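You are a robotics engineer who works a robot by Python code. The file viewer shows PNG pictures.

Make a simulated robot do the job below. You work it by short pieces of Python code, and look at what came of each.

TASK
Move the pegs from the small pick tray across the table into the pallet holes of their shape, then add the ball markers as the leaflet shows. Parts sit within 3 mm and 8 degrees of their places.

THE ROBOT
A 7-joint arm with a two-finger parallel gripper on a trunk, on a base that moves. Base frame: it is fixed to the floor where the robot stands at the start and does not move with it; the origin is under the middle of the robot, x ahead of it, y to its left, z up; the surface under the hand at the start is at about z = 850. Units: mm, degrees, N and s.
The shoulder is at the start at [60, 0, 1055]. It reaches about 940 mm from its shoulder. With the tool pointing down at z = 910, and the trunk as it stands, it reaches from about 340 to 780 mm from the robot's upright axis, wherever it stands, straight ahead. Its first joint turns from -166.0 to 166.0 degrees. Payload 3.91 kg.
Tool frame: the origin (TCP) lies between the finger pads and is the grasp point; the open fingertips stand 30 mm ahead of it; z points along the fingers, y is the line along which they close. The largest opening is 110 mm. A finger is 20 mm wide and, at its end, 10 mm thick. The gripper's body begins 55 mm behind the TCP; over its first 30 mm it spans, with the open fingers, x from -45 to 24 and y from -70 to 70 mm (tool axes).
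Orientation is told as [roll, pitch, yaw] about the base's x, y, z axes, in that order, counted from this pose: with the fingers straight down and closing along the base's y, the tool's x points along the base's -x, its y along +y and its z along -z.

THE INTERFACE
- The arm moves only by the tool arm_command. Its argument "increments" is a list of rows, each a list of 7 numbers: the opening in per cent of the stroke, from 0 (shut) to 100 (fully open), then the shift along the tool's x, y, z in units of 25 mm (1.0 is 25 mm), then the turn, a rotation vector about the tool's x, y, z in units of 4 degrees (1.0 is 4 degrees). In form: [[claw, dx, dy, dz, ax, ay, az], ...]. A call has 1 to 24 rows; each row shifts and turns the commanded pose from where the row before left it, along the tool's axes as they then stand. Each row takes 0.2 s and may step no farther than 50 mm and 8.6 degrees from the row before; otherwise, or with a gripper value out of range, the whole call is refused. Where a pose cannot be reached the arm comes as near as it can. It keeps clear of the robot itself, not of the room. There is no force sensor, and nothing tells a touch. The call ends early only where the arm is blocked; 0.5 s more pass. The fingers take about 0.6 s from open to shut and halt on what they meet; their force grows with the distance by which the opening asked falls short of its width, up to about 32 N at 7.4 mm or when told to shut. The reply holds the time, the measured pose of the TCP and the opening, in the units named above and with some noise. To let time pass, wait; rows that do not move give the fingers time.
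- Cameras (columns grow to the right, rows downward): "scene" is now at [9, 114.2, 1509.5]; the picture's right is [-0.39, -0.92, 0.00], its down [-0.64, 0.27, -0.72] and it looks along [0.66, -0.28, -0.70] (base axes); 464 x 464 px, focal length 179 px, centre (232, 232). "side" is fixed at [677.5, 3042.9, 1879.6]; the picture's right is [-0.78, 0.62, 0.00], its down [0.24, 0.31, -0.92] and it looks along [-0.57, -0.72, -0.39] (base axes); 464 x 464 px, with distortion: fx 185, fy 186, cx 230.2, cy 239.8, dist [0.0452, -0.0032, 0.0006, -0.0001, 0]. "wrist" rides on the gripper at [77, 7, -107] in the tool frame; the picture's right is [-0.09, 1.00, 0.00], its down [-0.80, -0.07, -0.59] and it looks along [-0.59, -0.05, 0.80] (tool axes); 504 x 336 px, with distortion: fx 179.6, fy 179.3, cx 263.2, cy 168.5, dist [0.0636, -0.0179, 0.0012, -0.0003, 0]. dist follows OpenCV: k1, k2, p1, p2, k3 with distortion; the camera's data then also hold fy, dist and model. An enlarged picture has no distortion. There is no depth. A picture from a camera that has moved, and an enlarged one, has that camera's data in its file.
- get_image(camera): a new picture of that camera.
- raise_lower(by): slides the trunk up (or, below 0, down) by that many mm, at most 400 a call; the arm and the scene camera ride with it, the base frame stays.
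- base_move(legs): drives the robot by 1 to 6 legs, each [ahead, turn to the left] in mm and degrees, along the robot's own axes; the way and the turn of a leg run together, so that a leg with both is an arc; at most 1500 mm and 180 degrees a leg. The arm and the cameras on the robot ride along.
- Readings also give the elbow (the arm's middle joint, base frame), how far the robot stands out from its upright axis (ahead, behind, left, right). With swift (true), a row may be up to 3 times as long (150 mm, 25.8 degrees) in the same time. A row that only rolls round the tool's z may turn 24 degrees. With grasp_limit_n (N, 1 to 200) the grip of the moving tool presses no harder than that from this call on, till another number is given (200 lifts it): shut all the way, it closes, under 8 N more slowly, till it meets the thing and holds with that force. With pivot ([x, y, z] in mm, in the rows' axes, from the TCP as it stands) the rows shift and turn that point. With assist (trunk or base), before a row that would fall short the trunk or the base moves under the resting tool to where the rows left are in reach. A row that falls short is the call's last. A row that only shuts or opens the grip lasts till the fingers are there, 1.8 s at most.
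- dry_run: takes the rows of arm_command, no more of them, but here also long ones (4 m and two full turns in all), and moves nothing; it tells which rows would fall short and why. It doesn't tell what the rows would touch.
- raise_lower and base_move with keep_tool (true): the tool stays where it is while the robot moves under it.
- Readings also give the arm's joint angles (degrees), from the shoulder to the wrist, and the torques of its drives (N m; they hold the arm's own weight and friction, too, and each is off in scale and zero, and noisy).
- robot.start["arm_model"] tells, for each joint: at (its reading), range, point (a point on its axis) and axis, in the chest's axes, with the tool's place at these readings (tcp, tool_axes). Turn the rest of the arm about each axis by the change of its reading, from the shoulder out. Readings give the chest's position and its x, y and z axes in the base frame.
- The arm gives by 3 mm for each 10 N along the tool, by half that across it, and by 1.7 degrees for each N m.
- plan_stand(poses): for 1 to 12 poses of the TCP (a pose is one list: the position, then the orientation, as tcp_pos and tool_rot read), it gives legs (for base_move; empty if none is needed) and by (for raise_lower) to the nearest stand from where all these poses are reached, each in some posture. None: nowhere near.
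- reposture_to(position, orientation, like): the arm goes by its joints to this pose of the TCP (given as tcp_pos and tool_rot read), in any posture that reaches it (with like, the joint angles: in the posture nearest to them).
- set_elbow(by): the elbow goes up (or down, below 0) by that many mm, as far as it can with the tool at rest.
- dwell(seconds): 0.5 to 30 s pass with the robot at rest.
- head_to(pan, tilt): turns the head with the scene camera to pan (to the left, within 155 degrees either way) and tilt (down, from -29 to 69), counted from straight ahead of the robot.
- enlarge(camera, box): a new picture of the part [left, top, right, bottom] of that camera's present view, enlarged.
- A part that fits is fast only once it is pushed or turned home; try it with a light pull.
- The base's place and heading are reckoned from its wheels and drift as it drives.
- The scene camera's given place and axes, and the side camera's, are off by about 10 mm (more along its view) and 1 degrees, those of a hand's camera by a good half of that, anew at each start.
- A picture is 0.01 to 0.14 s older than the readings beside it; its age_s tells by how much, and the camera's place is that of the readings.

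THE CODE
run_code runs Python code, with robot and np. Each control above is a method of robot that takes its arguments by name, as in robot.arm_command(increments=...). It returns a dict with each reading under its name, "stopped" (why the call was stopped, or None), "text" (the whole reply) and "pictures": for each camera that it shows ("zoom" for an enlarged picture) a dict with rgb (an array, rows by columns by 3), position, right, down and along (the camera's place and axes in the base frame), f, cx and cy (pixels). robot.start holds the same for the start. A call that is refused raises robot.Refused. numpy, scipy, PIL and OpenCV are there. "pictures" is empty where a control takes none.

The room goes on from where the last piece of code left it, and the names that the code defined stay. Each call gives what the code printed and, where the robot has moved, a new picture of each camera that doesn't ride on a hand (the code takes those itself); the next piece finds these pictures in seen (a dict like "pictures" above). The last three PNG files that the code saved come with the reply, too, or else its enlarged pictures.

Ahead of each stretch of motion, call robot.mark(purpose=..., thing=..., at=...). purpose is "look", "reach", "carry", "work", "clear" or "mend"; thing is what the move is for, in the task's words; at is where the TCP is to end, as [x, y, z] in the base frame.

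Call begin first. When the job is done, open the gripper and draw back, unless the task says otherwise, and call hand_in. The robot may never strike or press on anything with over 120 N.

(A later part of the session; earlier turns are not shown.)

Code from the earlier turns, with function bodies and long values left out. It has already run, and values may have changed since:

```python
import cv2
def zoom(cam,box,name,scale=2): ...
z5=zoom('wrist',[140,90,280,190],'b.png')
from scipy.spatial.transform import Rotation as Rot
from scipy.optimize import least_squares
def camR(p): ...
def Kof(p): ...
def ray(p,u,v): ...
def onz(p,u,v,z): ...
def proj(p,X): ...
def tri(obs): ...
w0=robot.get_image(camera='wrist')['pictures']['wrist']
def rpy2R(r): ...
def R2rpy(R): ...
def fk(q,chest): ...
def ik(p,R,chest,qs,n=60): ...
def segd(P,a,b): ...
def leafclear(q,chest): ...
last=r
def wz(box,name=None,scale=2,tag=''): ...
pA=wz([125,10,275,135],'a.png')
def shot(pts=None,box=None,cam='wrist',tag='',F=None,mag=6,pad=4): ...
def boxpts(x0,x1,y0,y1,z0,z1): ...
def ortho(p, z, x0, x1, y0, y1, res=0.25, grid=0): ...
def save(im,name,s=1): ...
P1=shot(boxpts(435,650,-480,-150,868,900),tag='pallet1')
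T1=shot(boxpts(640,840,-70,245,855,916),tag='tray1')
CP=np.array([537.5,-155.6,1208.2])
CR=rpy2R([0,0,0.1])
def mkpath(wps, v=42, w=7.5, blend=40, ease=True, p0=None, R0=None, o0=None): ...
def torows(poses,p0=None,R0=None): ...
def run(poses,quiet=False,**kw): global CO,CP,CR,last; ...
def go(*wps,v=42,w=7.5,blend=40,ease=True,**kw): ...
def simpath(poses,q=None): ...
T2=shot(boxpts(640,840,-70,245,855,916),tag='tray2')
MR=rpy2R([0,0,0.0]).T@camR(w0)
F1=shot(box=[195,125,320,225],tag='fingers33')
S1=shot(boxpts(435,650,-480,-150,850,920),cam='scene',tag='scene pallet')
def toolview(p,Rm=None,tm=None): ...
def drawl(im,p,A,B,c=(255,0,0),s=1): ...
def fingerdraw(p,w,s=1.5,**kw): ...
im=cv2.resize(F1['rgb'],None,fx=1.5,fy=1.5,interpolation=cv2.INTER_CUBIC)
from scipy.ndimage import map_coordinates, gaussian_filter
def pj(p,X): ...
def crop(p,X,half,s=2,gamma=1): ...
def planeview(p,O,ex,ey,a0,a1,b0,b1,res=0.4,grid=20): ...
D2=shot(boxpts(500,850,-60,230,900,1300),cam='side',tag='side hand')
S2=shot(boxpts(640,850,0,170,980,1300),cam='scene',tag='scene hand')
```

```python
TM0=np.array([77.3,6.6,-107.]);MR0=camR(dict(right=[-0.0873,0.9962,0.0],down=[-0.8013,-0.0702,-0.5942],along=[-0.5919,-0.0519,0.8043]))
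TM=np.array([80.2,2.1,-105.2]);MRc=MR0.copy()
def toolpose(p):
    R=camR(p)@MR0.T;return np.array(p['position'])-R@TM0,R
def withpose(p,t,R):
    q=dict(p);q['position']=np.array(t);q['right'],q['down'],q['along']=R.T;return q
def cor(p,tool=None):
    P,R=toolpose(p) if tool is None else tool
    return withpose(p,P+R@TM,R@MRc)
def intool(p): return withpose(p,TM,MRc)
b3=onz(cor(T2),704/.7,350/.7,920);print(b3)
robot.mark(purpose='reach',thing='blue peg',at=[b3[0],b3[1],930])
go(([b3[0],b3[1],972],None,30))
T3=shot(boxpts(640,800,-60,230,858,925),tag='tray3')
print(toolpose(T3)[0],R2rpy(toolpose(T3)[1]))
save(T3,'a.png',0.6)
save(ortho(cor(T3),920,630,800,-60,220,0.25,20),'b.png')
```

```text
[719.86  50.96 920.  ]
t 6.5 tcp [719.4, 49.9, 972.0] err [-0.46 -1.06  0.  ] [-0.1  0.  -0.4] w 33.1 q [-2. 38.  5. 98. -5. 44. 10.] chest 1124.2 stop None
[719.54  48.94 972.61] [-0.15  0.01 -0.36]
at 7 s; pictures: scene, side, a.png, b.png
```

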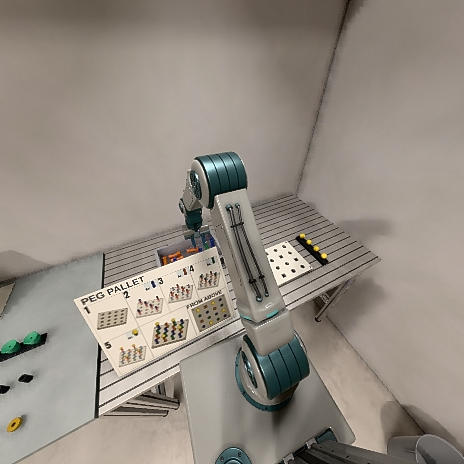

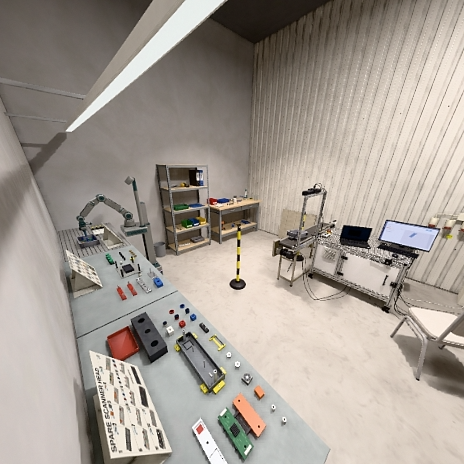

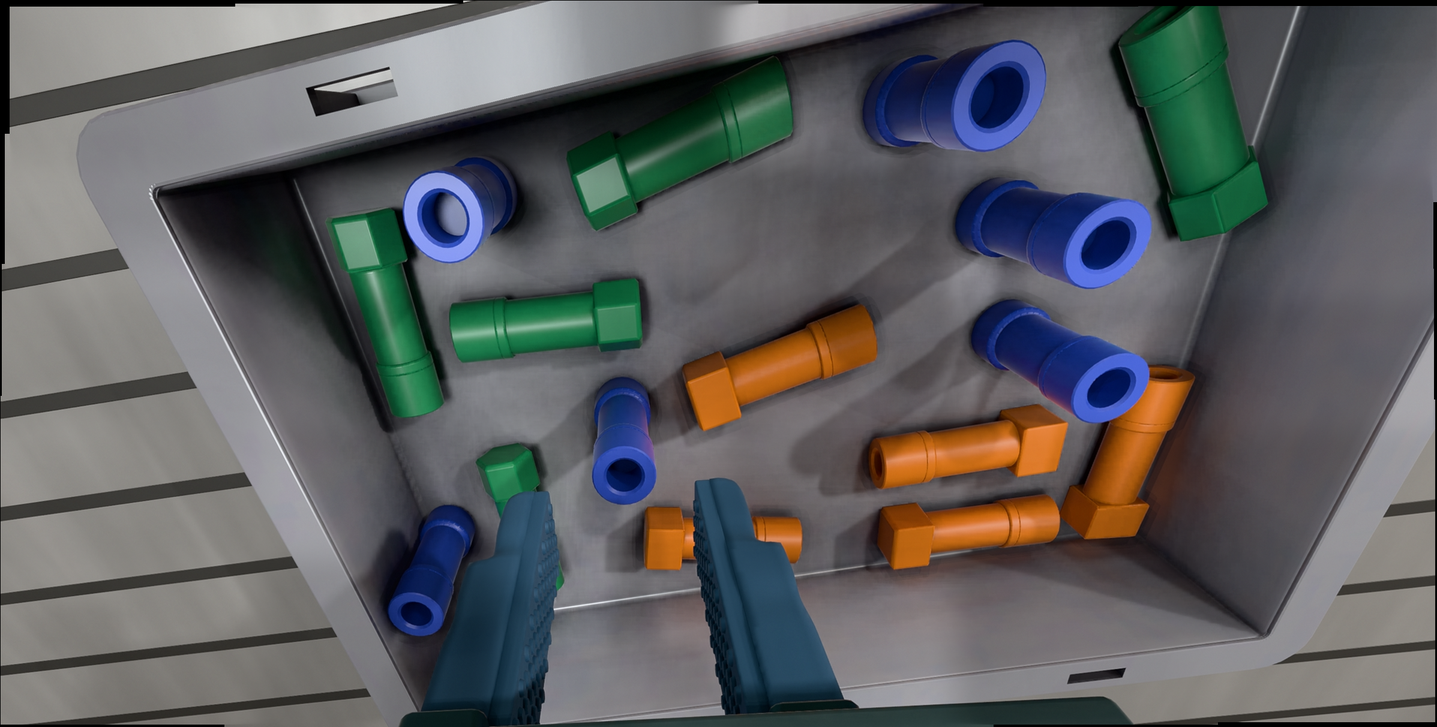

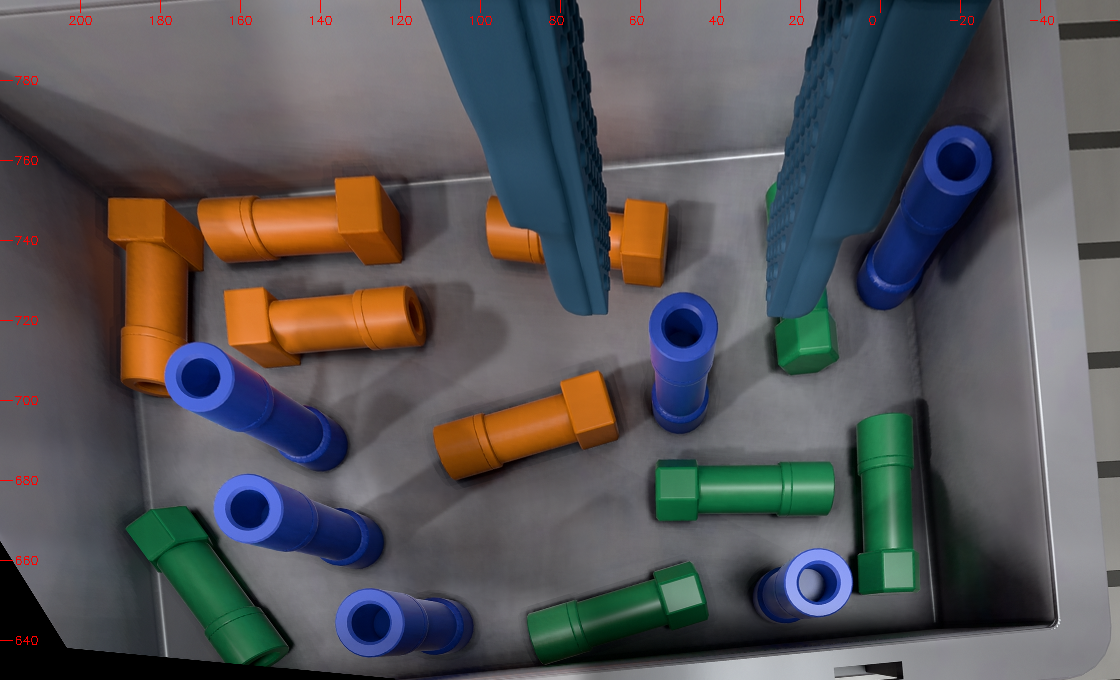

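```python
def gray(p,mode='sum'):
    k='g_'+mode
    if k not in p:
        a=p['rgb'].astype(np.float32)
        g={'sum':lambda:a.mean(2),'blue':lambda:a[...,2]-a[...,0],'orange':lambda:a[...,0]-a[...,2],'green':lambda:a[...,1]-a[...,0],'yellow':lambda:(a[...,0]+a[...,1])/2-a[...,2],'log':lambda:60*np.log(a.mean(2)+15)}[mode]()
        p[k]=gaussian_filter(g,0.8)
    return p[k]
def edgesearch(G,uv,n,k,pol):
    # strongest step along the normal; pol=+1: brighter along n
    t=np.arange(-k-1,k+1.01,0.5)
    prof=map_coordinates(G,[uv[:,1,None]+n[:,1,None]*t,uv[:,0,None]+n[:,0,None]*t],order=1,mode='nearest')
    g=(prof[:,2:]-prof[:,:-2]);g=np.abs(g) if pol==0 else g*pol;tt=t[1:-1]
    i=np.clip(np.argmax(g*(1-0.25*(tt/(k+1))**2),1),1,len(tt)-2);r=np.arange(len(uv))
    a,b,c=g[r,i-1],g[r,i],g[r,i+1];den=a-2*b+c
    d=tt[i]+0.5*np.clip(np.where(den<-1e-6,0.5*(a-c)/np.minimum(den,-1e-6),0),-1,1)
    ins=(uv[:,0]>k+2)&(uv[:,1]>k+2)&(uv[:,0]<G.shape[1]-k-2)&(uv[:,1]<G.shape[0]-k-2)
    return d,b*ins
def loop(kind,a,n=72,ang=0):
    # outline of size a (across flats): points and outward normals in the plane
    if kind=='r':
        t=np.linspace(0,2*np.pi,n,endpoint=False);N=np.c_[np.cos(t),np.sin(t),0*t];return N*a/2,N
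    m=4 if kind=='s' else 6;P=[];N=[]
    for i in range(m):
        t=2*np.pi*i/m+np.radians(ang)+(np.pi/2 if kind=='h' else 0);nn=np.array([np.cos(t),np.sin(t),0]);tg=np.array([-nn[1],nn[0],0])
        for s in np.linspace(-0.8,0.8,n//m):P.append(nn*a/2+tg*s*a/2*np.tan(np.pi/m));N.append(nn)
    return np.array(P),np.array(N)
def imnormal(p,X,N,up=(0,0,1.)):
    T=np.cross(np.array(up),N);uv=pj(p,X);t=pj(p,X+0.1*T)-uv;n=np.c_[t[:,1],-t[:,0]];n/=np.linalg.norm(n,axis=1)[:,None]
    n*=np.sign(((pj(p,X+0.1*N)-uv)*n).sum(1))[:,None];return uv,n
def fitloop(p,c,kind,a,ang=0,pol=1,mode='sum',ks=(12,6,3,2),thr=2,G=None):
    G=gray(p,mode) if G is None else G;x=np.array([c[0],c[1],a])
    def pts(x):
        P,N=loop(kind,x[2],72,ang);return P+[x[0],x[1],c[2]],N
    for k in ks:
        X,N=pts(x);uv,n=imnormal(p,X,N);d,s=edgesearch(G,uv,n,k,pol);tg=uv+n*d[:,None];ok=s>thr
        if ok.sum()<20:return None
        x=least_squares(lambda y:np.r_[((pj(p,pts(y)[0])-tg)*n).sum(1)[ok],(y[2]-a)*(3 if k>5 else 0.1)],x,loss='soft_l1',f_scale=0.5).x
    res=((pj(p,pts(x)[0])-tg)*n).sum(1)
    return np.array([x[0],x[1],c[2]]),x[2],((np.abs(res)<0.8)&ok).mean()
BL={'B1':(655,15.5),'B2':(760,-19),'B3':(718.5,49.5),'B4':(706,170),'B5':(673,158),'B6':(644.5,127.5)}
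OBS=[]
def addobs(p,name,uv,sig=0.4): OBS.append((p,name,np.array(uv,float),sig))
for p,seed in [(T3,None),(T2,None),(T1,dict(B1=(296,180),B2=(177,408),B4=(665,268),B5=(665,197),B6=(609,130)))]:
    q=cor(p)
    for n,c in BL.items():
        c=np.array([*c,920.])
        if seed is not None:
            if n not in seed:continue
            c=onz(q,*seed[n],920)
        f=fitloop(q,c,'r',11.3,ks=(16,8,4,2) if seed is None else (5,3,2))
        if f and f[2]>0.5: addobs(p,n,pj(q,f[0]));print(p['tag'],n,f)
KIND=[list('rshr'),list('hrsh'),list('shrs'),list('rshr')]
def hole(i,j,G): # i: row from far, j: column from left
    a=np.radians(G[3]);u=(1.5-i)*G[4];v=(1.5-j)*G[5]
    return np.array([G[0]+u*np.cos(a)-v*np.sin(a),G[1]+u*np.sin(a)+v*np.cos(a),G[2]])
GP=np.array([538.5,-282,871,3.2,45.9,53.7])
def fitholes(p,G,add=True,skip=(),ks=(14,7,3,2),show=True):
    q=cor(p);out={}
    for i in range(4):
        for j in range(4):
            if (i,j) in skip:continue
            f=fitloop(q,hole(i,j,G),KIND[i][j],19.3,G[3],mode='log',ks=ks)
            if f and f[2]>0.55:
                out[i,j]=f
                if add:addobs(p,(i,j),pj(q,f[0]))
                if show:print((i,j),KIND[i][j],f[0]-hole(i,j,G),round(f[1],2),round(f[2],2))
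    return out
o=fitholes(P1,GP)
z5['tag']='pallet0'
o=fitholes(z5,GP,skip=[(0,3),(0,2),(1,3),(1,2),(2,2)],ks=(8,4,2))
```

```text
tray3 B1 (array([654.47,  15.44, 920.  ]), np.float64(11.091106964864574), np.float64(1.0))
tray3 B2 (array([759.66, -19.02, 920.  ]), np.float64(9.6093072346539), np.float64(0.9305555555555556))
tray3 B3 (array([718.09,  49.55, 920.  ]), np.float64(10.022618396548381), np.float64(0.6527777777777778))
tray3 B4 (array([705.57, 169.99, 920.  ]), np.float64(9.893733387030617), np.float64(0.6944444444444444))
tray3 B6 (array([644.15, 127.97, 920.  ]), np.float64(10.632659964208061), np.float64(0.5277777777777778))
tray2 B1 (array([656.69,  16.73, 920.  ]), np.float64(11.100103728696165), np.float64(1.0))
tray2 B2 (array([762.25, -17.71, 920.  ]), np.float64(9.694801227632057), np.float64(0.9166666666666666))
tray2 B3 (array([720.32,  50.81, 920.  ]), np.float64(10.240694407538623), np.float64(0.6666666666666666))
tray2 B4 (array([707.59, 171.81, 920.  ]), np.float64(10.501917906065387), np.float64(0.5972222222222222))
tray2 B5 (array([674.75, 159.74, 920.  ]), np.float64(10.570024789456074), np.float64(0.5138888888888888))
tray1 B1 (array([654.46,  13.65, 920.  ]), np.float64(10.02756318671255), np.float64(0.9305555555555556))
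tray1 B2 (array([763.1, -21.5, 920. ]), np.float64(10.051837219085304), np.float64(0.875))
tray1 B4 (array([707.57, 172.64, 920.  ]), np.float64(9.873587739861286), np.float64(0.9305555555555556))
tray1 B5 (array([673.88, 160.16, 920.  ]), np.float64(9.894262506718357), np.float64(0.9305555555555556))
tray1 B6 (array([644.54, 129.  , 920.  ]), np.float64(9.841333053031155), np.float64(1.0))
(0, 0) r [-4.77 -0.88  0.  ] 19.16 1.0
(0, 1) s [-4.73 -0.75  0.  ] 17.77 1.0
(0, 2) h [-4.71 -0.57  0.  ] 18.13 1.0
(0, 3) r [-4.6  -0.34  0.  ] 19.12 1.0
(1, 0) h [-4.65 -0.9   0.  ] 18.17 1.0
(1, 1) r [-4.58 -0.74  0.  ] 19.21 1.0
(1, 2) s [-4.5  -0.58  0.  ] 17.73 1.0
(1, 3) h [-4.44 -0.27  0.  ] 18.09 1.0
(2, 0) s [-4.43 -0.98  0.  ] 17.77 1.0
(2, 1) h [-4.34 -0.77  0.  ] 18.16 1.0
(2, 2) r [-4.24 -0.62  0.  ] 19.16 1.0
(2, 3) s [-4.14 -0.2   0.  ] 17.71 1.0
(3, 0) r [-4.17 -1.05  0.  ] 19.21 0.99
(3, 1) s [-4.03 -0.86  0.  ] 17.74 1.0
(3, 2) h [-3.86 -0.63  0.  ] 18.16 1.0
(3, 3) r [-3.74 -0.22  0.  ] 19.11 1.0
(0, 0) r [-4.73 -2.34  0.  ] 18.9 1.0
(0, 1) s [-4.98 -2.12  0.  ] 17.39 1.0
(1, 0) h [-4.81 -2.28  0.  ] 17.84 1.0
(1, 1) r [-5.05 -2.13  0.  ] 18.85 1.0
(2, 0) s [-4.81 -2.16  0.  ] 17.61 1.0
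(2, 1) h [-4.92 -1.99  0.  ] 17.91 1.0
(2, 3) s [-5.34 -1.11  0.  ] 17.46 1.0
(3, 0) r [-4.72 -2.14  0.  ] 19.04 1.0
(3, 1) s [-4.79 -1.86  0.  ] 17.59 1.0
(3, 2) h [-4.89 -1.46  0.  ] 17.86 1.0
(3, 3) r [-4.98 -0.93  0.  ] 18.82 1.0
at 7 s; pictures: none, as the robot has not moved
```

```python
from scipy.spatial import ConvexHull
DIM=dict(L=59.,fh=13.8,hh=17.,hd=17.4,nd=15.6,r=18.,s=17.,h=17.4)
def ring(kind,a,z,n=48):
    if kind=='r':
        t=np.linspace(0,2*np.pi,n,endpoint=False);return np.c_[a/2*np.cos(t),a/2*np.sin(t),0*t+z]
    m=4 if kind=='s' else 6;out=[]
    for i in range(m):
        t=2*np.pi*i/m;nn=np.array([np.cos(t),np.sin(t)]);tg=np.array([-nn[1],nn[0]]);h=a/2*np.tan(np.pi/m)-(0.5 if m==4 else 0.3)
        out+=[[*(nn*a/2-tg*h),z],[*(nn*a/2+tg*h),z]]
    return np.array(out)
def pegparts(kind,D):
    c=0.5;a=D[kind]
    return [np.vstack([ring(kind,a-2*c,0),ring(kind,a,c),ring(kind,a,D['fh']-c),ring(kind,a-2*c,D['fh'])]),
            np.vstack([ring('r',D['nd'],D['fh']),ring('r',D['nd'],D['L']-D['hh'])]),
            np.vstack([ring('r',D['hd']-.6,D['L']-D['hh']),ring('r',D['hd'],D['L']-D['hh']+.3),ring('r',D['hd'],D['L']-.3),ring('r',D['hd']-.6,D['L'])])]
def chroma(p,kind):
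    k='c_'+kind
    if k not in p:
        a=p['rgb'].astype(np.float32);R_,G_,B_=a[...,0],a[...,1],a[...,2]
        g={'r':B_-G_,'s':R_-B_,'h':G_-(R_+B_)/2,'y':G_-B_}[kind]
        p[k]=gaussian_filter(100*g/(a.max(2)+40),0.7)
    return p[k]
def silh(p,parts,step=4):
    UV=[pj(p,X) for X in parts];H=[ConvexHull(u) for u in UV];S=[]
    for k,(u,h) in enumerate(zip(UV,H)):
        vs=h.vertices;nx=np.roll(vs,-1);Ls=np.linalg.norm(u[nx]-u[vs],axis=1);cs=np.r_[0,np.cumsum(Ls)]
        s=np.arange(step/2,cs[-1],step);e=np.searchsorted(cs,s,side='right')-1;t=(s-cs[e])/Ls[e]
        pt=u[vs[e]]*(1-t[:,None])+u[nx[e]]*t[:,None];d=(u[nx[e]]-u[vs[e]])/Ls[e][:,None];n=np.c_[d[:,1],-d[:,0]]
        ok=np.ones(len(s),bool)
        for k2,h2 in enumerate(H):
            if k2!=k: ok&=(pt@h2.equations[:,:2].T+h2.equations[:,2]).max(1)>1.5
        S.append((k,vs[e][ok],nx[e][ok],t[ok],n[ok]))
    return S
def silpts(p,parts,S):
    out=[]
    for k,a,b,t,n in S:
        u=pj(p,parts[k]);out.append(u[a]*(1-t[:,None])+u[b]*t[:,None])
    return np.vstack(out)
def fitsil(pics,model,x0,kind,ks=(16,8,4,2.5,2),prior=None,occ=None,thr=2.5,draw=None):
    x=np.array(x0,float)
    for k in ks:
        parts=model(x);dat=[]
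        for p in pics:
            S=silh(p,parts);uv=silpts(p,parts,S);n=np.vstack([s[4] for s in S]);G=chroma(p,kind)
            d,s=edgesearch(G,uv,n,k,-1);ok=s>thr;vis=np.ones(len(ok),bool)
            if occ is not None:
                for X in occ(p):
                    h=ConvexHull(pj(p,X));vis&=(uv@h.equations[:,:2].T+h.equations[:,2]).max(1)>3
            dat.append((p,S,n,uv+n*d[:,None],ok&vis,vis))
        def f(y):
            pr=model(y);r=[((silpts(p,pr,S)-tg)*n).sum(1)[ok] for p,S,n,tg,ok,_ in dat]
            if prior is not None:r.append(prior(y))
            return np.concatenate(r)
        x=least_squares(f,x,loss='soft_l1' if k>5 else 'cauchy',f_scale=0.7,diff_step=None,x_scale=1.0).x
    r=f(x);tot=sum(d[5].sum() for d in dat)
    return x,round(float((np.abs(r)<1).sum()/tot),2),round(float(np.median(np.abs(r))),2)
def place(parts,t,R): return [X@R.T+t for X in parts]
def lyingR(yaw,tilt=0.,roll=0.):
    # peg z -> heading yaw, peg x -> up
    a=np.array([np.cos(np.radians(yaw)),np.sin(np.radians(yaw)),0]);R=np.array([[0,0,1.],np.cross(a,[0,0,1.]),a]).T
    return R@Rot.from_euler('yz',[tilt,roll],degrees=True).as_matrix()
def overlay(p,parts,X=None,half=220,s=2,col=(255,255,0)):
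    X=np.vstack(parts).mean(0) if X is None else X
    q=crop(p,X,half,s);im=q['rgb'].copy();S=silh(q,parts,5)
    for u,v in silpts(q,parts,S):cv2.circle(im,(int(round(u*16)),int(round(v*16))),12,col,-1,cv2.LINE_AA,4)
    return im
ims=[]
for kind,c,yaw in [('s',(719,76),106),('h',(695,58),-90)]:
    for p in (T2,T3):
        q=cor(p)
        def model(x):
            D=dict(DIM);D.update(L=x[3],fh=x[4],hh=x[5],hd=x[6],nd=x[7]);D[kind]=x[8]
            return place(pegparts(kind,D),np.array([x[0],x[1],868]),lyingR(x[2]))
        x,g,m=fitsil([q],model,[c[0]-5,c[1]-2,yaw,58,13.5,17,17.2,15.5,17],kind,ks=(24,16,8,4,2.5,2))
        print(kind,p['tag'],x,g,m);ims.append(overlay(q,model(x),half=220,s=1.25))
save(np.vstack([np.hstack(ims[:2]),np.hstack(ims[2:])]),'a.png')
```

```text
s tray2 [  726.5     58.85   109.19 -3081.28    27.7  -4647.48   147.4   -120.5     15.58] 0.0 0.27
s tray3 [718.36  72.23 106.35  57.7   14.22  16.46  17.95  15.93  17.58] 0.87 0.27
h tray2 [691.38  56.49 -89.38  55.36  11.75  16.57  17.17  15.28  17.63] 0.92 0.12
h tray3 [690.08  57.61 -89.36  57.37  13.72  16.39  17.23  15.3   17.74] 0.97 0.22
at 7 s; pictures: a.png
```

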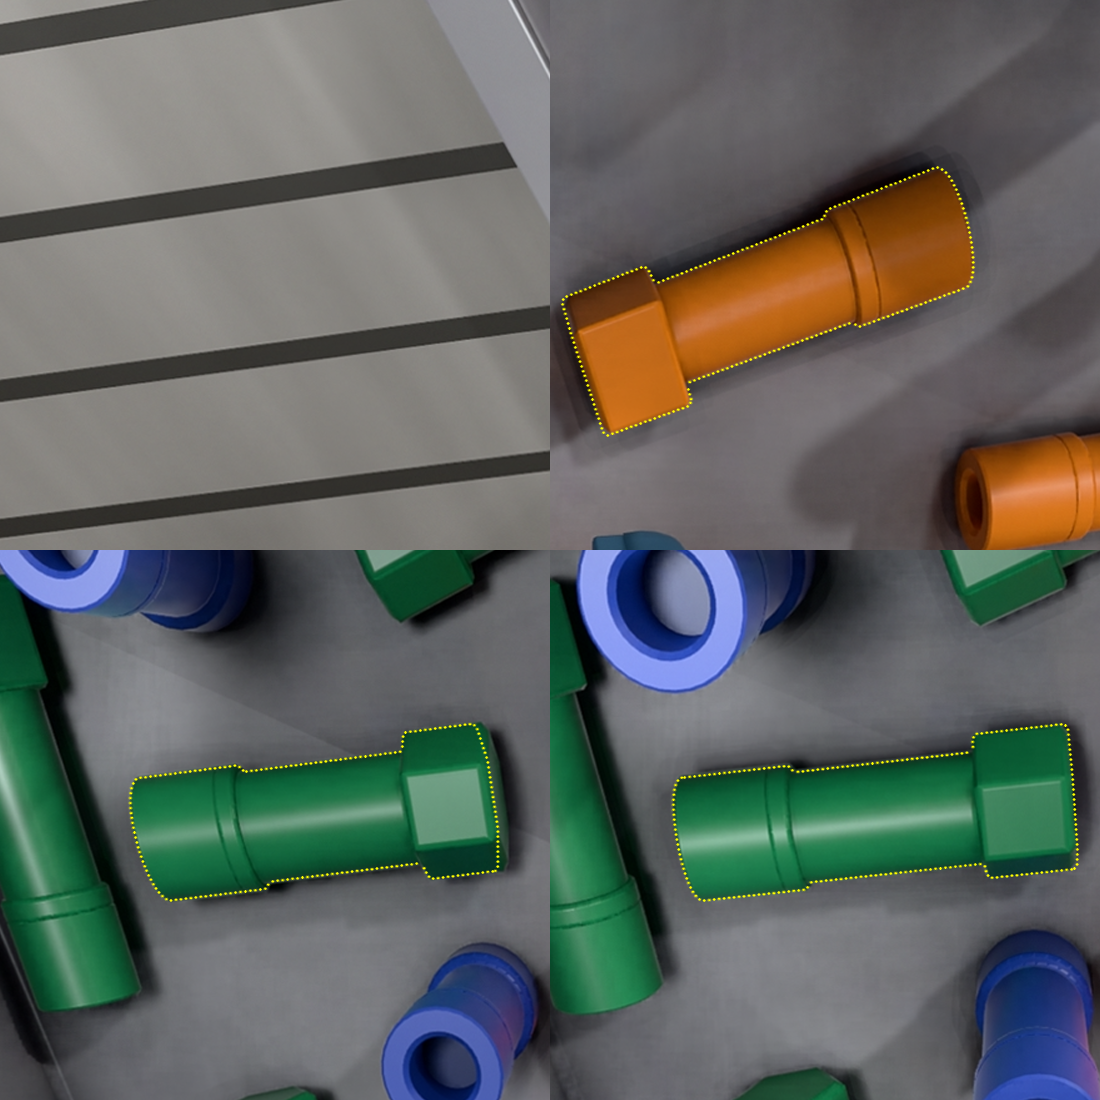

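```python
DIM=dict(L=57.6,fh=14.,hh=16.4,hd=17.5,nd=15.5,r=18.7,s=17.3,h=17.7)
ZF=859.5
PEG={'B1':['r',654.5,15.4,0],'B2':['r',759.7,-19,0],'B3':['r',718.1,49.5,0],'B4':['r',705.6,170,0],'B5':['r',672.7,158,0],'B6':['r',644.2,128,0],
'O1':['s',718.4,72.2,106.3],'O2':['s',772.5,54,87],'O3':['s',743,194,-87],'O4':['s',779,144,94],'O5':['s',778,222,181],
'G1':['h',690.1,57.6,-89.4],'G2':['h',655,-20,1],'G3':['h',737,7,3],'G4':['h',658,43,108],'G5':['h',677,223,-144]}
def pegpose(kind,x,zf=None):
    zf=ZF if zf is None else zf
    if kind=='r': return np.array([x[0],x[1],zf]),np.eye(3)
    return np.array([x[0],x[1],zf+DIM[kind]/2]),lyingR(x[2])
def pegmodel(kind,zf=None): 
    P=pegparts(kind,DIM);return lambda x:place(P,*pegpose(kind,x,zf))
def fingerocc(p,w):
    P,R=toolpose(p) if 'tool' not in p else p['tool']
    return [np.array(boxpts(-10.5,10.5,s*(w/2-.3),s*(w/2+t),z0,z1))@R.T+P for s in(-1,1) for t,z0,z1 in((10.5,0,30.5),(19,-45,9))]
def drawpegs(p,fits,s=0.6):
    im=cv2.resize(p['rgb'],None,fx=s,fy=s,interpolation=cv2.INTER_AREA)
    for n,parts in fits.items():
        for u,v in silpts(p,parts,silh(p,parts,5)):cv2.circle(im,(int(u*s*16),int(v*s*16)),10,(255,255,0),-1,cv2.LINE_AA,4)
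        u,v=pj(p,np.vstack(parts).mean(0))*s;cv2.putText(im,n,(int(u)-10,int(v)),0,0.6,(255,255,255),2)
    return im
FITS={}
for p,w,nm in((T3,33,'a.png'),(T2,33,'b.png'),(T1,110,'c.png')):
    q=cor(p);oc=fingerocc(p,w);fits={}
    for n,(kind,*x0) in PEG.items():
        x0=np.array(x0,float)
        if p is T2:x0+=[1.5,0,0]
        if p is T1:x0+=[1,0,0]
        try:x,g,m=fitsil([q],pegmodel(kind),x0,kind,ks=(20,12,6,3,2) if p is not T1 else (8,5,3,2),occ=lambda _:oc,prior=lambda y:(y-x0)*0.3)
        except Exception as e: print(n,'fail');continue
        print(p['tag'],n,x,g,m);fits[n]=pegmodel(kind)(x);FITS[p['tag'],n]=(x,g)
        if p is T3 and g>0.5:PEG[n][1:]=list(x)
    save(drawpegs(q,fits,0.6 if p is not T1 else 1.4),nm)
```

```text
tray3 B1 [654.83  14.63   0.  ] 0.44 0.96
tray3 B2 [762.79 -21.06   0.  ] 0.66 0.6
tray3 B3 [720.17  49.32   0.  ] 0.57 0.77
tray3 B4 [707.41 173.04   0.  ] 0.61 0.86
tray3 B5 [673.81 160.37   0.  ] 0.51 0.98
tray3 B6 [644.6  129.34   0.  ] 0.47 0.65
tray3 O1 [718.26  72.34 106.07] 0.75 0.44
tray3 O2 [770.67  54.57  83.49] 0.57 0.82
tray3 O3 [743.19 194.7  -85.29] 0.81 0.6
tray3 O4 [779.23 145.71  93.2 ] 0.68 0.83
tray3 O5 [781.39 222.76 178.77] 0.64 0.49
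tray3 G1 [689.93  57.85 -89.2 ] 0.74 0.67
tray3 G2 [656.52 -19.89   1.54] 0.61 0.68
tray3 G3 [732.31   6.86   5.39] 0.9 0.27
tray3 G4 [657.11  42.13 106.8 ] 0.75 0.32
tray3 G5 [ 679.09  222.17 -143.5 ] 0.62 0.49
tray2 B1 [656.47  15.66   0.  ] 0.44 0.83
tray2 B2 [764.17 -20.03   0.  ] 0.65 0.6
tray2 B3 [721.55  50.     0.  ] 0.61 0.71
tray2 B4 [708.54 173.15   0.  ] 0.58 0.87
tray2 B5 [675.06 160.8    0.  ] 0.5 1.02
tray2 B6 [646.17 130.11   0.  ] 0.04 0.14
tray2 O1 [719.45  73.06 106.32] 0.9 0.41
tray2 O2 [771.85  54.85  83.92] 0.88 0.32
tray2 O3 [744.03 195.01 -85.17] 0.67 0.85
tray2 O4 [780.13 145.96  93.58] 0.87 0.45
tray2 O5 [782.3  222.86 179.22] 0.77 0.37
tray2 G1 [691.32  58.8  -89.22] 0.63 0.59
tray2 G2 [657.22 -18.91   1.54] 0.68 0.54
tray2 G3 [733.36   7.83   5.27] 0.73 0.48
tray2 G4 [658.45  43.48 107.07] 0.39 0.27
tray2 G5 [ 680.57  221.92 -144.97] 0.25 0.44
tray1 B1 [657.07  15.91   0.  ] 0.37 0.3
tray1 B2 [766.51 -20.17   0.  ] 0.61 0.25
code17:57: RuntimeWarning: divide by zero encountered in scalar divide
  return x,round(float((np.abs(r)<1).sum()/tot),2),round(float(np.median(np.abs(r))),2)
tray1 B3 [721.17  49.32   0.  ] inf 0.0
tray1 B4 [710.32 176.13   0.  ] 0.88 0.29
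tray1 B5 [676.27 163.49   0.  ] 0.81 0.18
tray1 B6 [646.34 131.99   0.  ] 0.31 0.31
tray1 O1 [720.39  74.54 105.77] 0.94 0.31
tray1 O2 [771.67  54.57  83.49] inf 0.0
tray1 O3 [746.37 197.67 -85.95] 0.85 0.62
tray1 O4 [780.67 149.3   91.05] 0.73 0.57
tray1 O5 [784.47 225.67 178.23] 0.67 0.6
tray1 G1 [691.7   58.44 -89.06] 0.9 0.29
tray1 G2 [657.48 -20.03   1.97] 0.38 0.13
tray1 G3 [735.09   7.36   6.18] 1.05 0.36
tray1 G4 [658.25  44.07 103.18] 0.14 0.13
tray1 G5 [ 681.71  225.25 -144.01] 0.56 0.48
at 7 s; pictures: a.png, b.png, c.png
```

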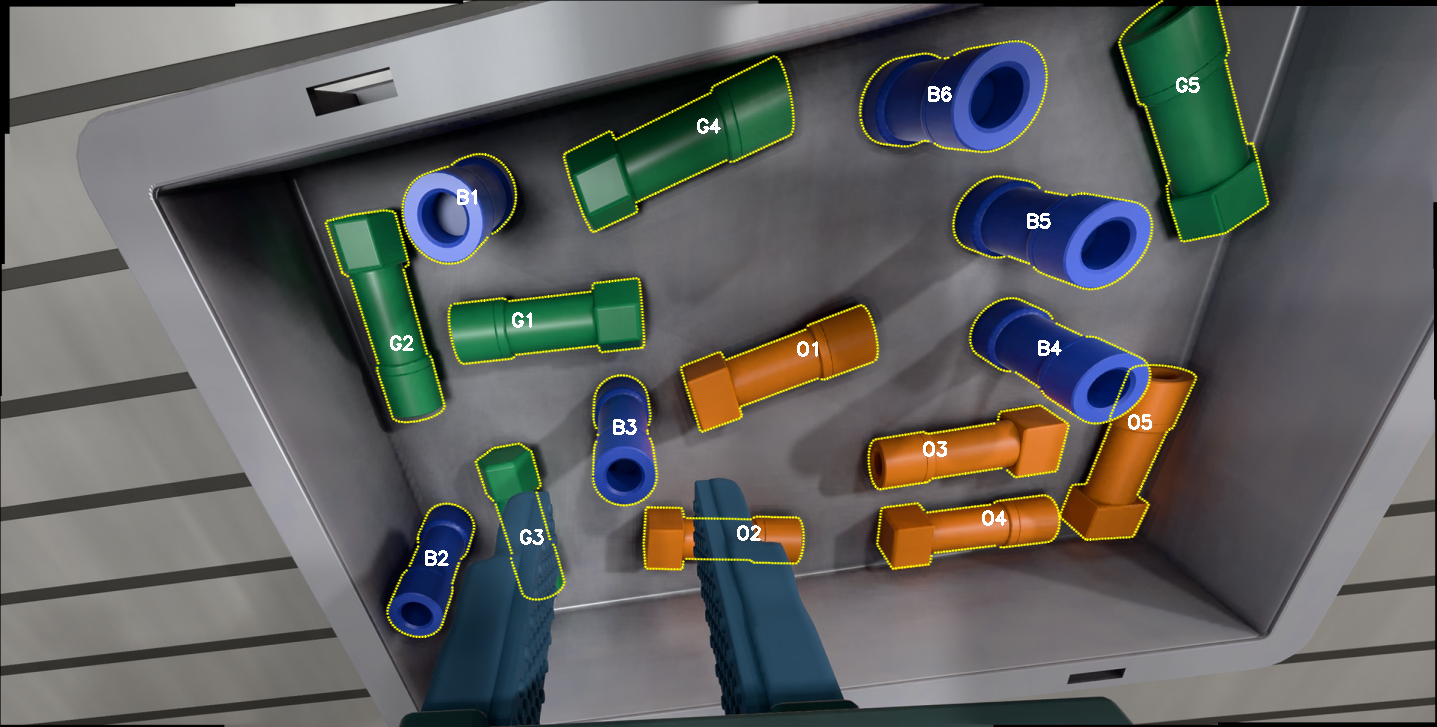

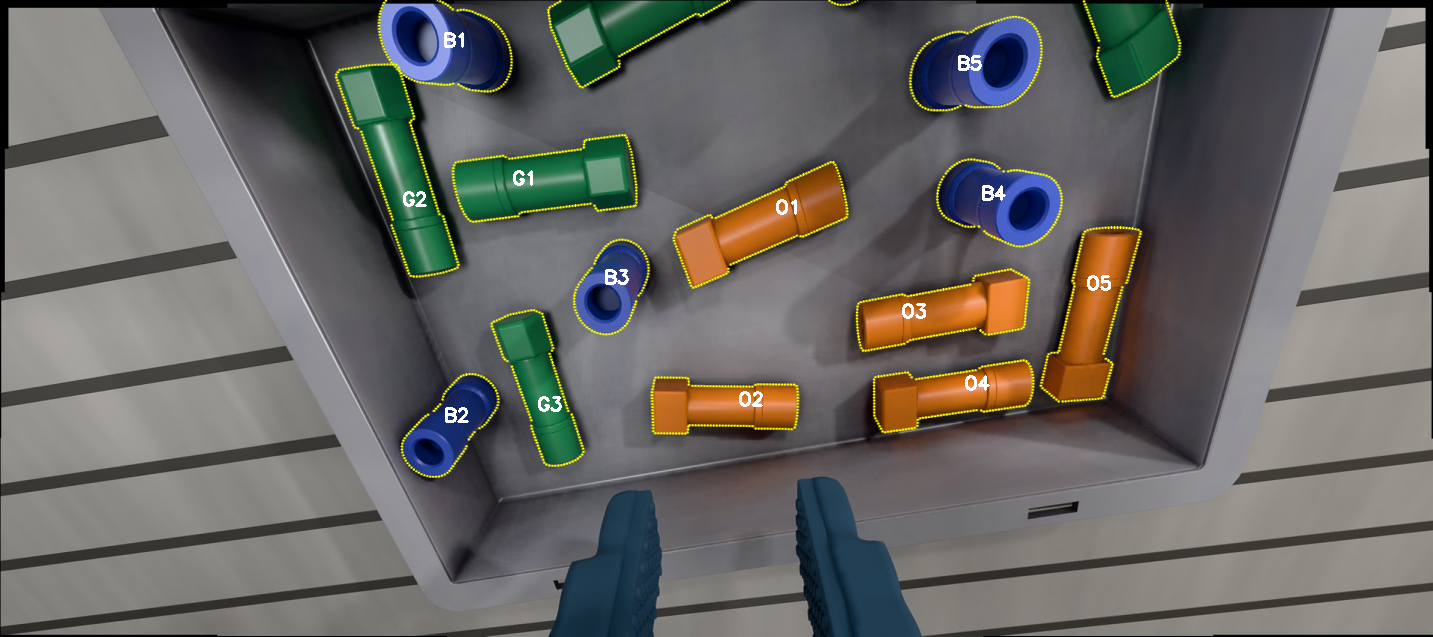

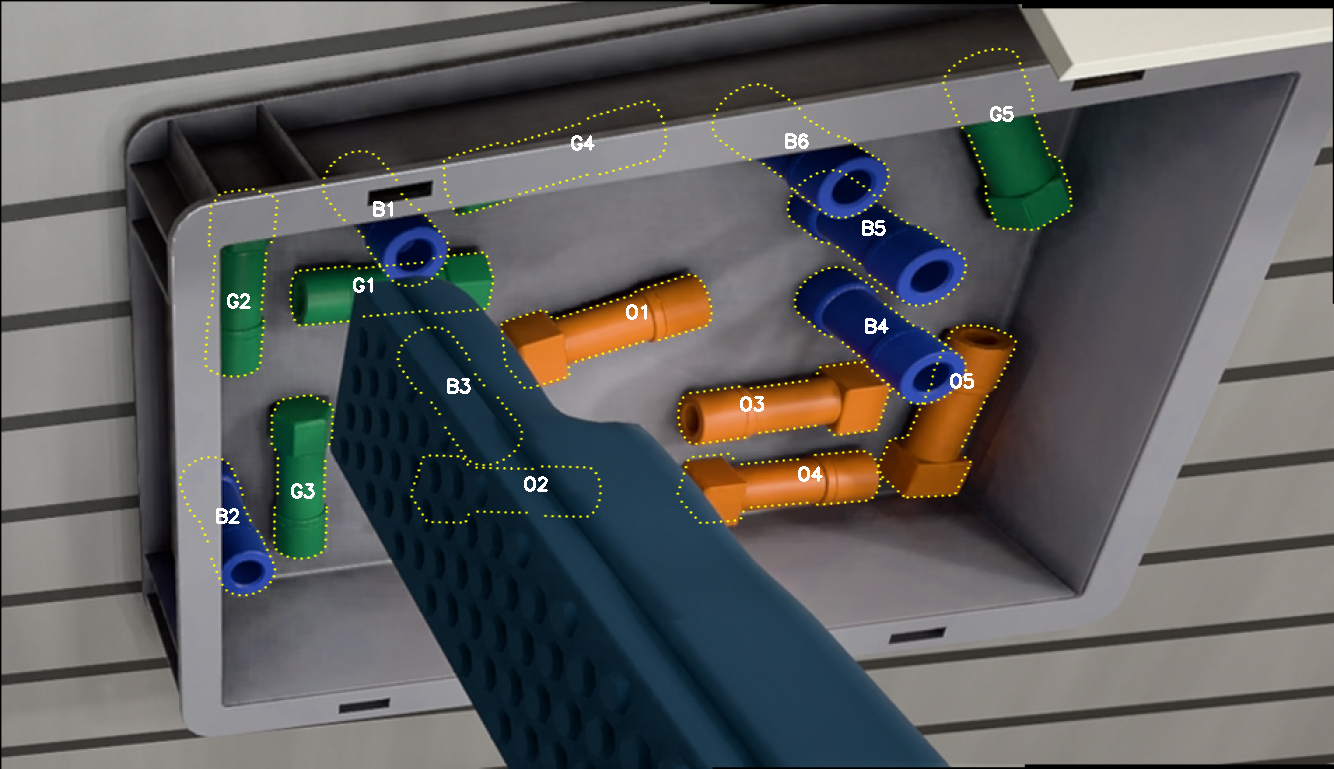

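```python
OBS=[o for o in OBS if isinstance(o[1],tuple)]
def key(p): return tuple(np.round(p['position'],1))
FOBS=[(F1,-1,33.0,(np.array([476,149])-.25)/1.5),(F1,1,33.0,(np.array([843,122])-.25)/1.5),(T1,1,109.9,np.array([255,203.])),(z5,-1,109.9,(np.array([452.5,361.5])-.5)/2)]
SIL=[(T3,33,[n for n in PEG]),(T2,33,[n for n in PEG if n not in('B6',)]),(T1,110,['B2','B4','B5','O1','O3','O4','O5','G1','G3','G5'])]
DK=list(DIM.keys());PN=list(PEG.keys())
POSE={}
def bundle(iters=(6,3,2),verbose=True):
    global TM,MRc,ZF,GP
    keys=list({key(o[0]):0 for o in OBS+SIL}.keys());base={key(o[0]):toolpose(o[0]) for o in OBS+SIL}
    x=np.r_[TM,np.degrees(Rot.from_matrix(MR0.T@MRc).as_rotvec()),ZF,[DIM[k] for k in DK],GP,0.5,10,30,np.concatenate([PEG[n][1:] for n in PN]),np.concatenate([POSE.get(k,np.zeros(6)) for k in keys])]
    def un(x):
        Rm=MR0@Rot.from_rotvec(np.radians(x[3:6])).as_matrix();D=dict(zip(DK,x[7:15]));pg=x[24:72].reshape(16,3);ps=x[72:].reshape(-1,6);cams={}
        for k,d in zip(keys,ps):
            P,R=base[k];R2=Rot.from_rotvec(np.radians(d[3:])).as_matrix()@R;cams[k]=(P+d[:3]+R2@x[:3],R2@Rm)
        PP={k:pegparts(k,D) for k in 'rsh'};parts={}
        for n,v in zip(PN,pg):
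            k=PEG[n][0];parts[n]=place(PP[k],*((np.array([v[0],v[1],x[6]]),np.eye(3)) if k=='r' else (np.array([v[0],v[1],x[6]+D[k]/2]),lyingR(v[2]))))
        return Rm,D,pg,ps,cams,parts
    def pf(p,c,X):
        a=(X-c[0])@c[1];return a[...,:2]/a[...,2:]*p['f']+[p['cx'],p['cy']]
    for k in iters:
        Rm,D,pg,ps,cams,parts=un(x);dat=[]
        for p,w,names in SIL:
            for kd in 'rsh':chroma(p,kd)
            q=withpose(p,*cams[key(p)]);hs=[ConvexHull(pj(q,X)) for X in fingerocc(p,w)]
            for n in names:
                S=silh(q,parts[n],10);uv=silpts(q,parts[n],S);nn=np.vstack([s[4] for s in S]);d,s=edgesearch(chroma(p,PEG[n][0]),uv,nn,k,-1);ok=s>4
                for h in hs:ok&=(uv@h.equations[:,:2].T+h.equations[:,2]).max(1)>3
                off=np.r_[0,np.cumsum([len(X) for X in parts[n]])]
                dat.append((p,n,np.concatenate([s_[1]+off[s_[0]] for s_ in S])[ok],np.concatenate([s_[2]+off[s_[0]] for s_ in S])[ok],np.concatenate([s_[3] for s_ in S])[ok,None],nn[ok],(uv+nn*d[:,None])[ok]))
        xi=x.copy()
        def f(x,split=False):
            Rm,D,pg,ps,cams,parts=un(x);A={n:np.vstack(v) for n,v in parts.items()}
            r1=np.concatenate([((pf(p,cams[key(p)],A[n][a]*(1-t)+A[n][b]*t)-tg)*nn).sum(1) for p,n,a,b,t,nn,tg in dat])
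            r1r=np.sign(r1)*np.sqrt(np.log1p((r1/0.8)**2))*0.5
            r2=np.concatenate([(pf(p,cams[key(p)],hole(*n,x[15:21]))-uv)/s for p,n,uv,s in OBS])
            r3=np.concatenate([(pf(p,(x[:3],Rm),np.array([x[22],sg*(w/2+x[21]),x[23]]))-uv)/1.0 for p,sg,w,uv in FOBS])
            sg=np.array([[3,3,.7,.1,.1,.3] if k==key(z5) else [.7,.7,.7,.1,.1,.1] for k in keys])
            r4=np.r_[(x[:3]-TM0)/5,x[3:6]/0.6,(x[21]-.5)/.3,(x[22]-9.8)/.4,(x[23]-29.8)/.4,(ps/sg).ravel(),(x[24:72]-xi[24:72])*0.05]
            return (r1,r2,r3,r4) if split else np.r_[r1r,r2,r3,r4]
        res=least_squares(f,x,max_nfev=12);x=res.x
    Rm,D,pg,ps,cams,parts=un(x);sd=np.sqrt(np.diag(np.linalg.pinv(res.jac.T@res.jac)))
    TM=x[:3].copy();MRc=Rm;ZF=x[6];DIM.update(D);GP=x[15:21].copy()
    for n,v in zip(PN,pg):PEG[n][1:]=list(v)
    for k,d in zip(keys,ps):POSE[k]=d
    r1,r2,r3,r4=f(x,True)
    print('mount',x[:6],'sd',sd[:6]);print('floor',ZF,sd[6],{k:round(float(v),2) for k,v in D.items()});print('pallet',GP,'sd',sd[15:21]);print('finger',x[21:24],r3);print('sil med',np.median(abs(r1)),'holes rms',r2.std());print(ps)
import time;t0=time.time();bundle();print(time.time()-t0)
for n in PN:print(n,np.array(PEG[n][1:]))
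```

```text
mount [  80.1     3.38 -107.65    0.36   -0.39   -0.42] sd [0.51 0.25 0.67 0.07 0.09 0.09]
floor 858.9963722830322 1.1044730139875711 {'L': 57.63, 'fh': 13.58, 'hh': 16.71, 'hd': 17.81, 'nd': 15.61, 'r': 18.75, 's': 17.8, 'h': 17.92}
pallet [ 533.07 -287.07  867.1     3.46   46.33   54.45] sd [1.39 2.02 5.81 0.11 0.63 0.74]
finger [ 0.8   9.78 29.8 ] [ 0.24  0.09 -0.46  0.37  0.21 -0.46 -0.01 -0.01]
sil med 0.41669379487541175 holes rms 0.18339424381139216
[[ 0.36  0.05  0.16  0.06 -0.05 -0.01]
 [-1.51  0.66  0.16 -0.01  0.03  0.1 ]
 [ 0.21 -0.2  -0.34  0.    0.03 -0.02]
 [-0.49  0.12  0.02 -0.06  0.    0.  ]]
23.454033374786377
B1 [654.22  13.59   0.  ]
B2 [763.63 -22.33  -0.  ]
B3 [720.22  48.89   0.  ]
B4 [706.62 173.23  -0.  ]
B5 [672.92 160.8   -0.  ]
B6 [643.6  129.77   0.  ]
O1 [717.52  72.14 106.42]
O2 [770.6   53.97  84.28]
O3 [741.82 194.22 -84.8 ]
O4 [778.45 145.38  94.05]
O5 [779.9  222.23 179.08]
G1 [689.23  56.73 -89.05]
G2 [654.96 -21.9    1.92]
G3 [731.98   5.67   5.65]
G4 [655.95  41.76 107.  ]
G5 [ 677.82  222.01 -143.66]
at 7 s; pictures: none, as the robot has not moved
```

```python
def tp(p):
    P,R=toolpose(p);d=POSE.get(key(p),np.zeros(6));return P+d[:3],Rot.from_rotvec(np.radians(d[3:])).as_matrix()@R
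def cam(p): return cor(p,tp(p))
Pt,Rt=tp(T3);print(Pt-CP,np.degrees(Rot.from_matrix(Rt@CR.T).as_rotvec()))
tgt=np.array([PEG['B3'][1],PEG['B3'][2],ZF+DIM['L']-18+30])
robot.mark(purpose='reach',thing='blue peg',at=list(map(float,tgt)))
ps=mkpath([(CP+tgt-Pt,None,30)],v=22)
run(ps)
def grip(o=0,**kw): return run([(CP.copy(),CR.copy(),o)],**kw)
grip(0)
def handshot(tag='hand',box=(205,75,320,200)): return shot(box=list(box),tag=tag)
H1=handshot();print(toolpose(H1)[0]-CP)
save(H1,'a.png',1.2)
```

```text
[-0.11 -2.21  0.27] [-0.14  0.03 -0.38]
t 7.6 tcp [719.1, 50.5, 929.3] err [-1.22 -0.61  0.95] [-0.2  0.1 -0.2] w 33.1 q [-2. 42.  5. 99. -5. 39. 10.] chest 1124.2 stop None
t 8.1 tcp [719.1, 50.5, 929.3] err [-1.22 -0.61  0.95] [-0.2  0.1 -0.2] w 16.8 q [-2. 42.  5. 99. -5. 39. 10.] chest 1124.2 stop None
[-2.   -1.68  0.79]
at 8 s; pictures: scene, side, a.png
```

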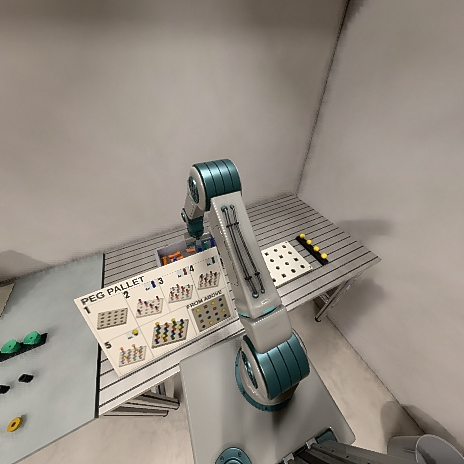

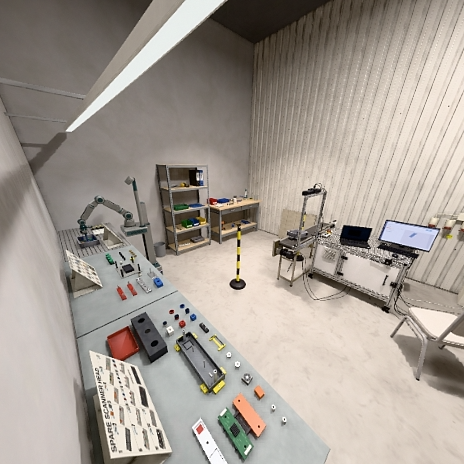

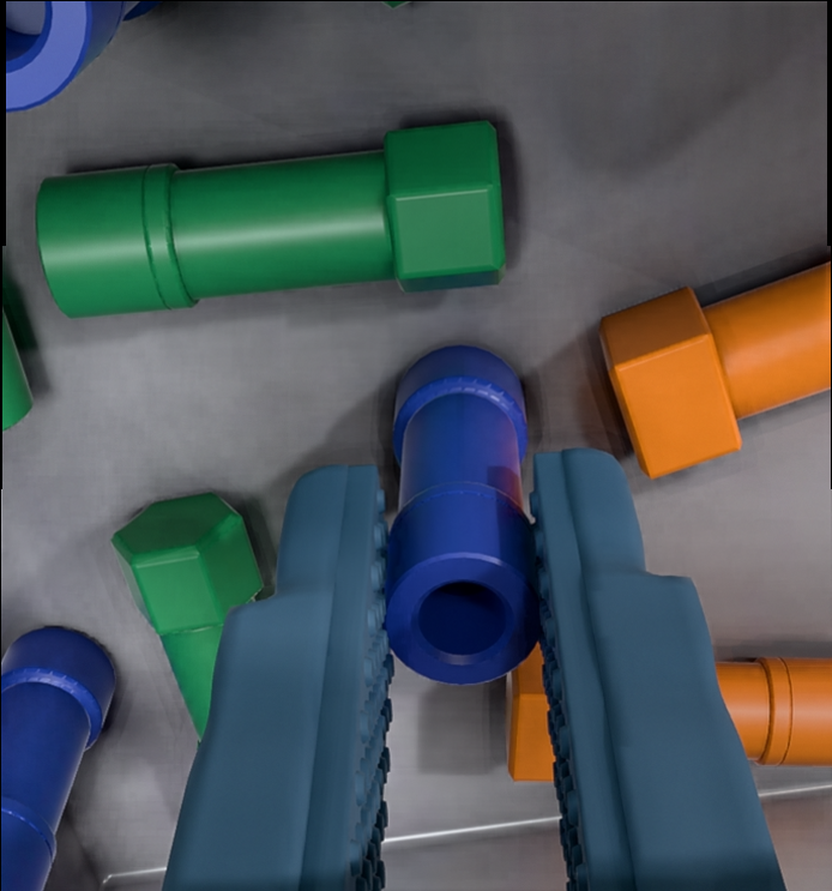

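```python
def localize(p,pegs=(),holes=None,w=None,sig=(0.8,0.1),ks=(10,5,2.5,2),occ_extra=(),verbose=True,x0=None):
    P0,R0=toolpose(p);x=np.zeros(6) if x0 is None else np.array(x0,float);w=last['gripper_width'] if w is None else w
    def cm(x):
        R=Rot.from_rotvec(np.radians(x[3:])).as_matrix()@R0;return withpose(p,P0+x[:3]+R@TM,R@MRc)
    for kd in 'rsh':chroma(p,kd)
    gray(p,'sum');gray(p,'log')
    hs=[ConvexHull(pj(cor(p),X)) for X in fingerocc(p,w)]+[ConvexHull(pj(intool(p),X)) for X in [np.array(boxpts(-24,24,-70,70,-70,-53))]+list(occ_extra)]
    def vis(uv,extra=()):
        ok=np.ones(len(uv),bool)
        for h in list(hs)+list(extra):ok&=(uv@h.equations[:,:2].T+h.equations[:,2]).max(1)>4
        return ok
    for k in ks:
        q=cm(x);XX=[];NN=[];TG=[]
        for n in pegs:
            parts=pegmodel(PEG[n][0])(PEG[n][1:]);S=silh(q,parts,6)
            X=np.vstack([parts[i][a]*(1-t[:,None])+parts[i][b]*t[:,None] for i,a,b,t,_ in S]);uv0=silpts(q,parts,S);nn=np.vstack([s[4] for s in S])
            d,s=edgesearch(chroma(p,PEG[n][0]),uv0,nn,k,-1);ok=(s>4)&vis(uv0)
            XX.append(X[ok]);NN.append(nn[ok]);TG.append((pj(q,X)+nn*d[:,None])[ok])
        if holes is not None:
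            ex=[]
            for ij,kd in FILLED.items():
                try:ex.append(ConvexHull(pj(q,np.vstack(place(pegparts(kd,DIM),*seat(*ij))))))
                except Exception:pass
            for i,j in holes:
                c=hole(i,j,GP)
                if ((c-q['position'])@camR(q))[2]<30:continue
                X,N=loop(KIND[i][j],HD[KIND[i][j]],48,GP[3]);X=X+c;uv,nn=imnormal(q,X,N);d,s=edgesearch(gray(p,'log'),uv,nn,k,1);ok=(s>2.5)&vis(uv,ex)
                XX.append(X[ok]);NN.append(nn[ok]);TG.append((uv+nn*d[:,None])[ok])
        XX,NN,TG=map(np.vstack,(XX,NN,TG));sg=np.r_[[sig[0]]*3,[sig[1]]*3]
        rr=lambda x:((pj(cm(x),XX)-TG)*NN).sum(1)
        c=max(0.8,k/3)
        x=least_squares(lambda x:np.r_[np.sign(rr(x))*np.sqrt(np.log1p((rr(x)/c)**2))*0.6,x/sg],x).x
    POSE[key(p)]=x;r=rr(x)
    if verbose:print('localize',x,'n',len(r),'inl',round((abs(r)<1).mean(),2),'med',round(np.median(abs(r)),2),'| tool-cmd',tp(p)[0]-CP,np.degrees(Rot.from_matrix(tp(p)[1]@CR.T).as_rotvec()))
    return tp(p)
FILLED={};HD=dict(r=19.35,s=17.92,h=18.32);DEPTH=11.5
def seat(i,j):
    return hole(i,j,GP)-[0,0,DEPTH],Rot.from_euler('z',GP[3]+(90 if KIND[i][j]=='h' else 0),degrees=True).as_matrix()
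def inhand(p,kind,t0,R0,sig=(1.5,1.5,0.5,2,2,2),w=None,ks=(12,6,3,2),verbose=True):
    # peg pose in the tool frame; parameters: shift of the head's middle and turn, both in the peg's axes
    w=last['gripper_width'] if w is None else w;chroma(p,kind)
    q=intool(p);PP=pegparts(kind,DIM);hc=np.array([0,0,DIM['L']-9]);sg=np.array(sig,float)
    oc=[np.array(boxpts(-10.3,10.3,s*(w/2+.3),s*(w/2+t),z0,z1)) for s in(-1,1) for t,z0,z1 in((10.5,0,30.3),(19,-45,9))]
    def pose(x):
        R=R0@Rot.from_rotvec(np.radians(x[3:])).as_matrix();return t0+R0@(hc+x[:3])-R@hc,R
    x,g,m=fitsil([q],lambda x:place(PP,*pose(x)),np.zeros(6),kind,ks=ks,prior=None,occ=lambda _:oc) if False else fitsil2(q,lambda x:place(PP,*pose(x)),np.zeros(6),kind,sg,oc,ks)
    if verbose:print('inhand d',x,g,m,'foot',pose(x)[0],'axis',pose(x)[1][:,2]*100)
    return pose(x)
def fitsil2(q,model,x0,kind,sg,oc,ks=(12,6,3,2),thr=3):
    x=np.array(x0,float);hs=[ConvexHull(pj(q,X)) for X in oc]
    for k in ks:
        parts=model(x);S=silh(q,parts,4);uv=silpts(q,parts,S);n=np.vstack([s[4] for s in S]);d,s=edgesearch(chroma(q,kind),uv,n,k,-1);vis=np.ones(len(uv),bool)
        for h in hs:vis&=(uv@h.equations[:,:2].T+h.equations[:,2]).max(1)>2
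        ok=vis&(s>thr);tg=uv+n*d[:,None];c=max(0.8,k/3)
        rr=lambda y:((silpts(q,model(y),S)-tg)*n).sum(1)[ok]
        def f(y):
            r=rr(y);return np.r_[np.sign(r)*np.sqrt(np.log1p((r/c)**2))*0.6,(y-x0)/sg]
        x=least_squares(f,x).x
    r=rr(x);return x,round(float((abs(r)<1).sum()/max(1,vis.sum())),2),round(float(np.median(abs(r))),2)
H1=shot(box=[130,30,400,200],tag='grip B3')
Pt,Rt=localize(H1,pegs=['G1','O1','G2','G4','B1','O3','B2'])
t0=Rt.T@(np.array([*PEG['B3'][1:3],ZF])-Pt);R0=Rt.T;print(t0)
HT,HR=inhand(H1,'r',t0,R0)
save(overlay(intool(H1),place(pegparts('r',DIM),HT,HR),half=200,s=2),'a.png')
def toolfor(foot,Rpeg):
    R=Rpeg@HR.T;return foot-R@HT,R
OFF=np.array([-0.6,-1.2,0.3]);OFFR=Rot.from_rotvec(np.radians([-0.15,0.05,-0.33])).as_matrix()
def cmd(P,R): return P-OFF,OFFR.T@R
Rz=lambda a:Rot.from_euler('z',a,degrees=True).as_matrix()
Pg,Rg=cmd(*toolfor(hole(0,3,GP)+[0,0,15],Rz(-35)));print(Pg,R2rpy(Rg))
path=mkpath([(CP+[0,0,95],None,0),([Pg[0]+15,Pg[1]+60,1015],Rg,0),(Pg+[0,0,25],Rg,0),(Pg,Rg,0)],blend=25);simpath(path);print(len(path))
```

```text
localize [ 0.78 -0.06 -0.71  0.02 -0.03  0.04] n 929 inl 0.83 med 0.39 | tool-cmd [-1.22 -1.74  0.08] [-0.23  0.04 -0.33]
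[-1.16 -0.18 69.43]
inhand d [-0.06  0.27 -0.    0.38 -0.23  0.24] 0.75 0.26 foot [-1.29  0.41 69.43] axis [  0.47  -1.07 -99.99]
[ 607.37 -362.38  951.23] [ -0.46   0.31 -35.24]
sim: leaflet clearance [197. 103. 101.  58.] ikerr 0.0 q end [37. 42. -6. 94.  5. 44. -9.] limit margin [127.  76. 141.  43. 159.  65. 163.]
15
at 8 s; pictures: a.png
```

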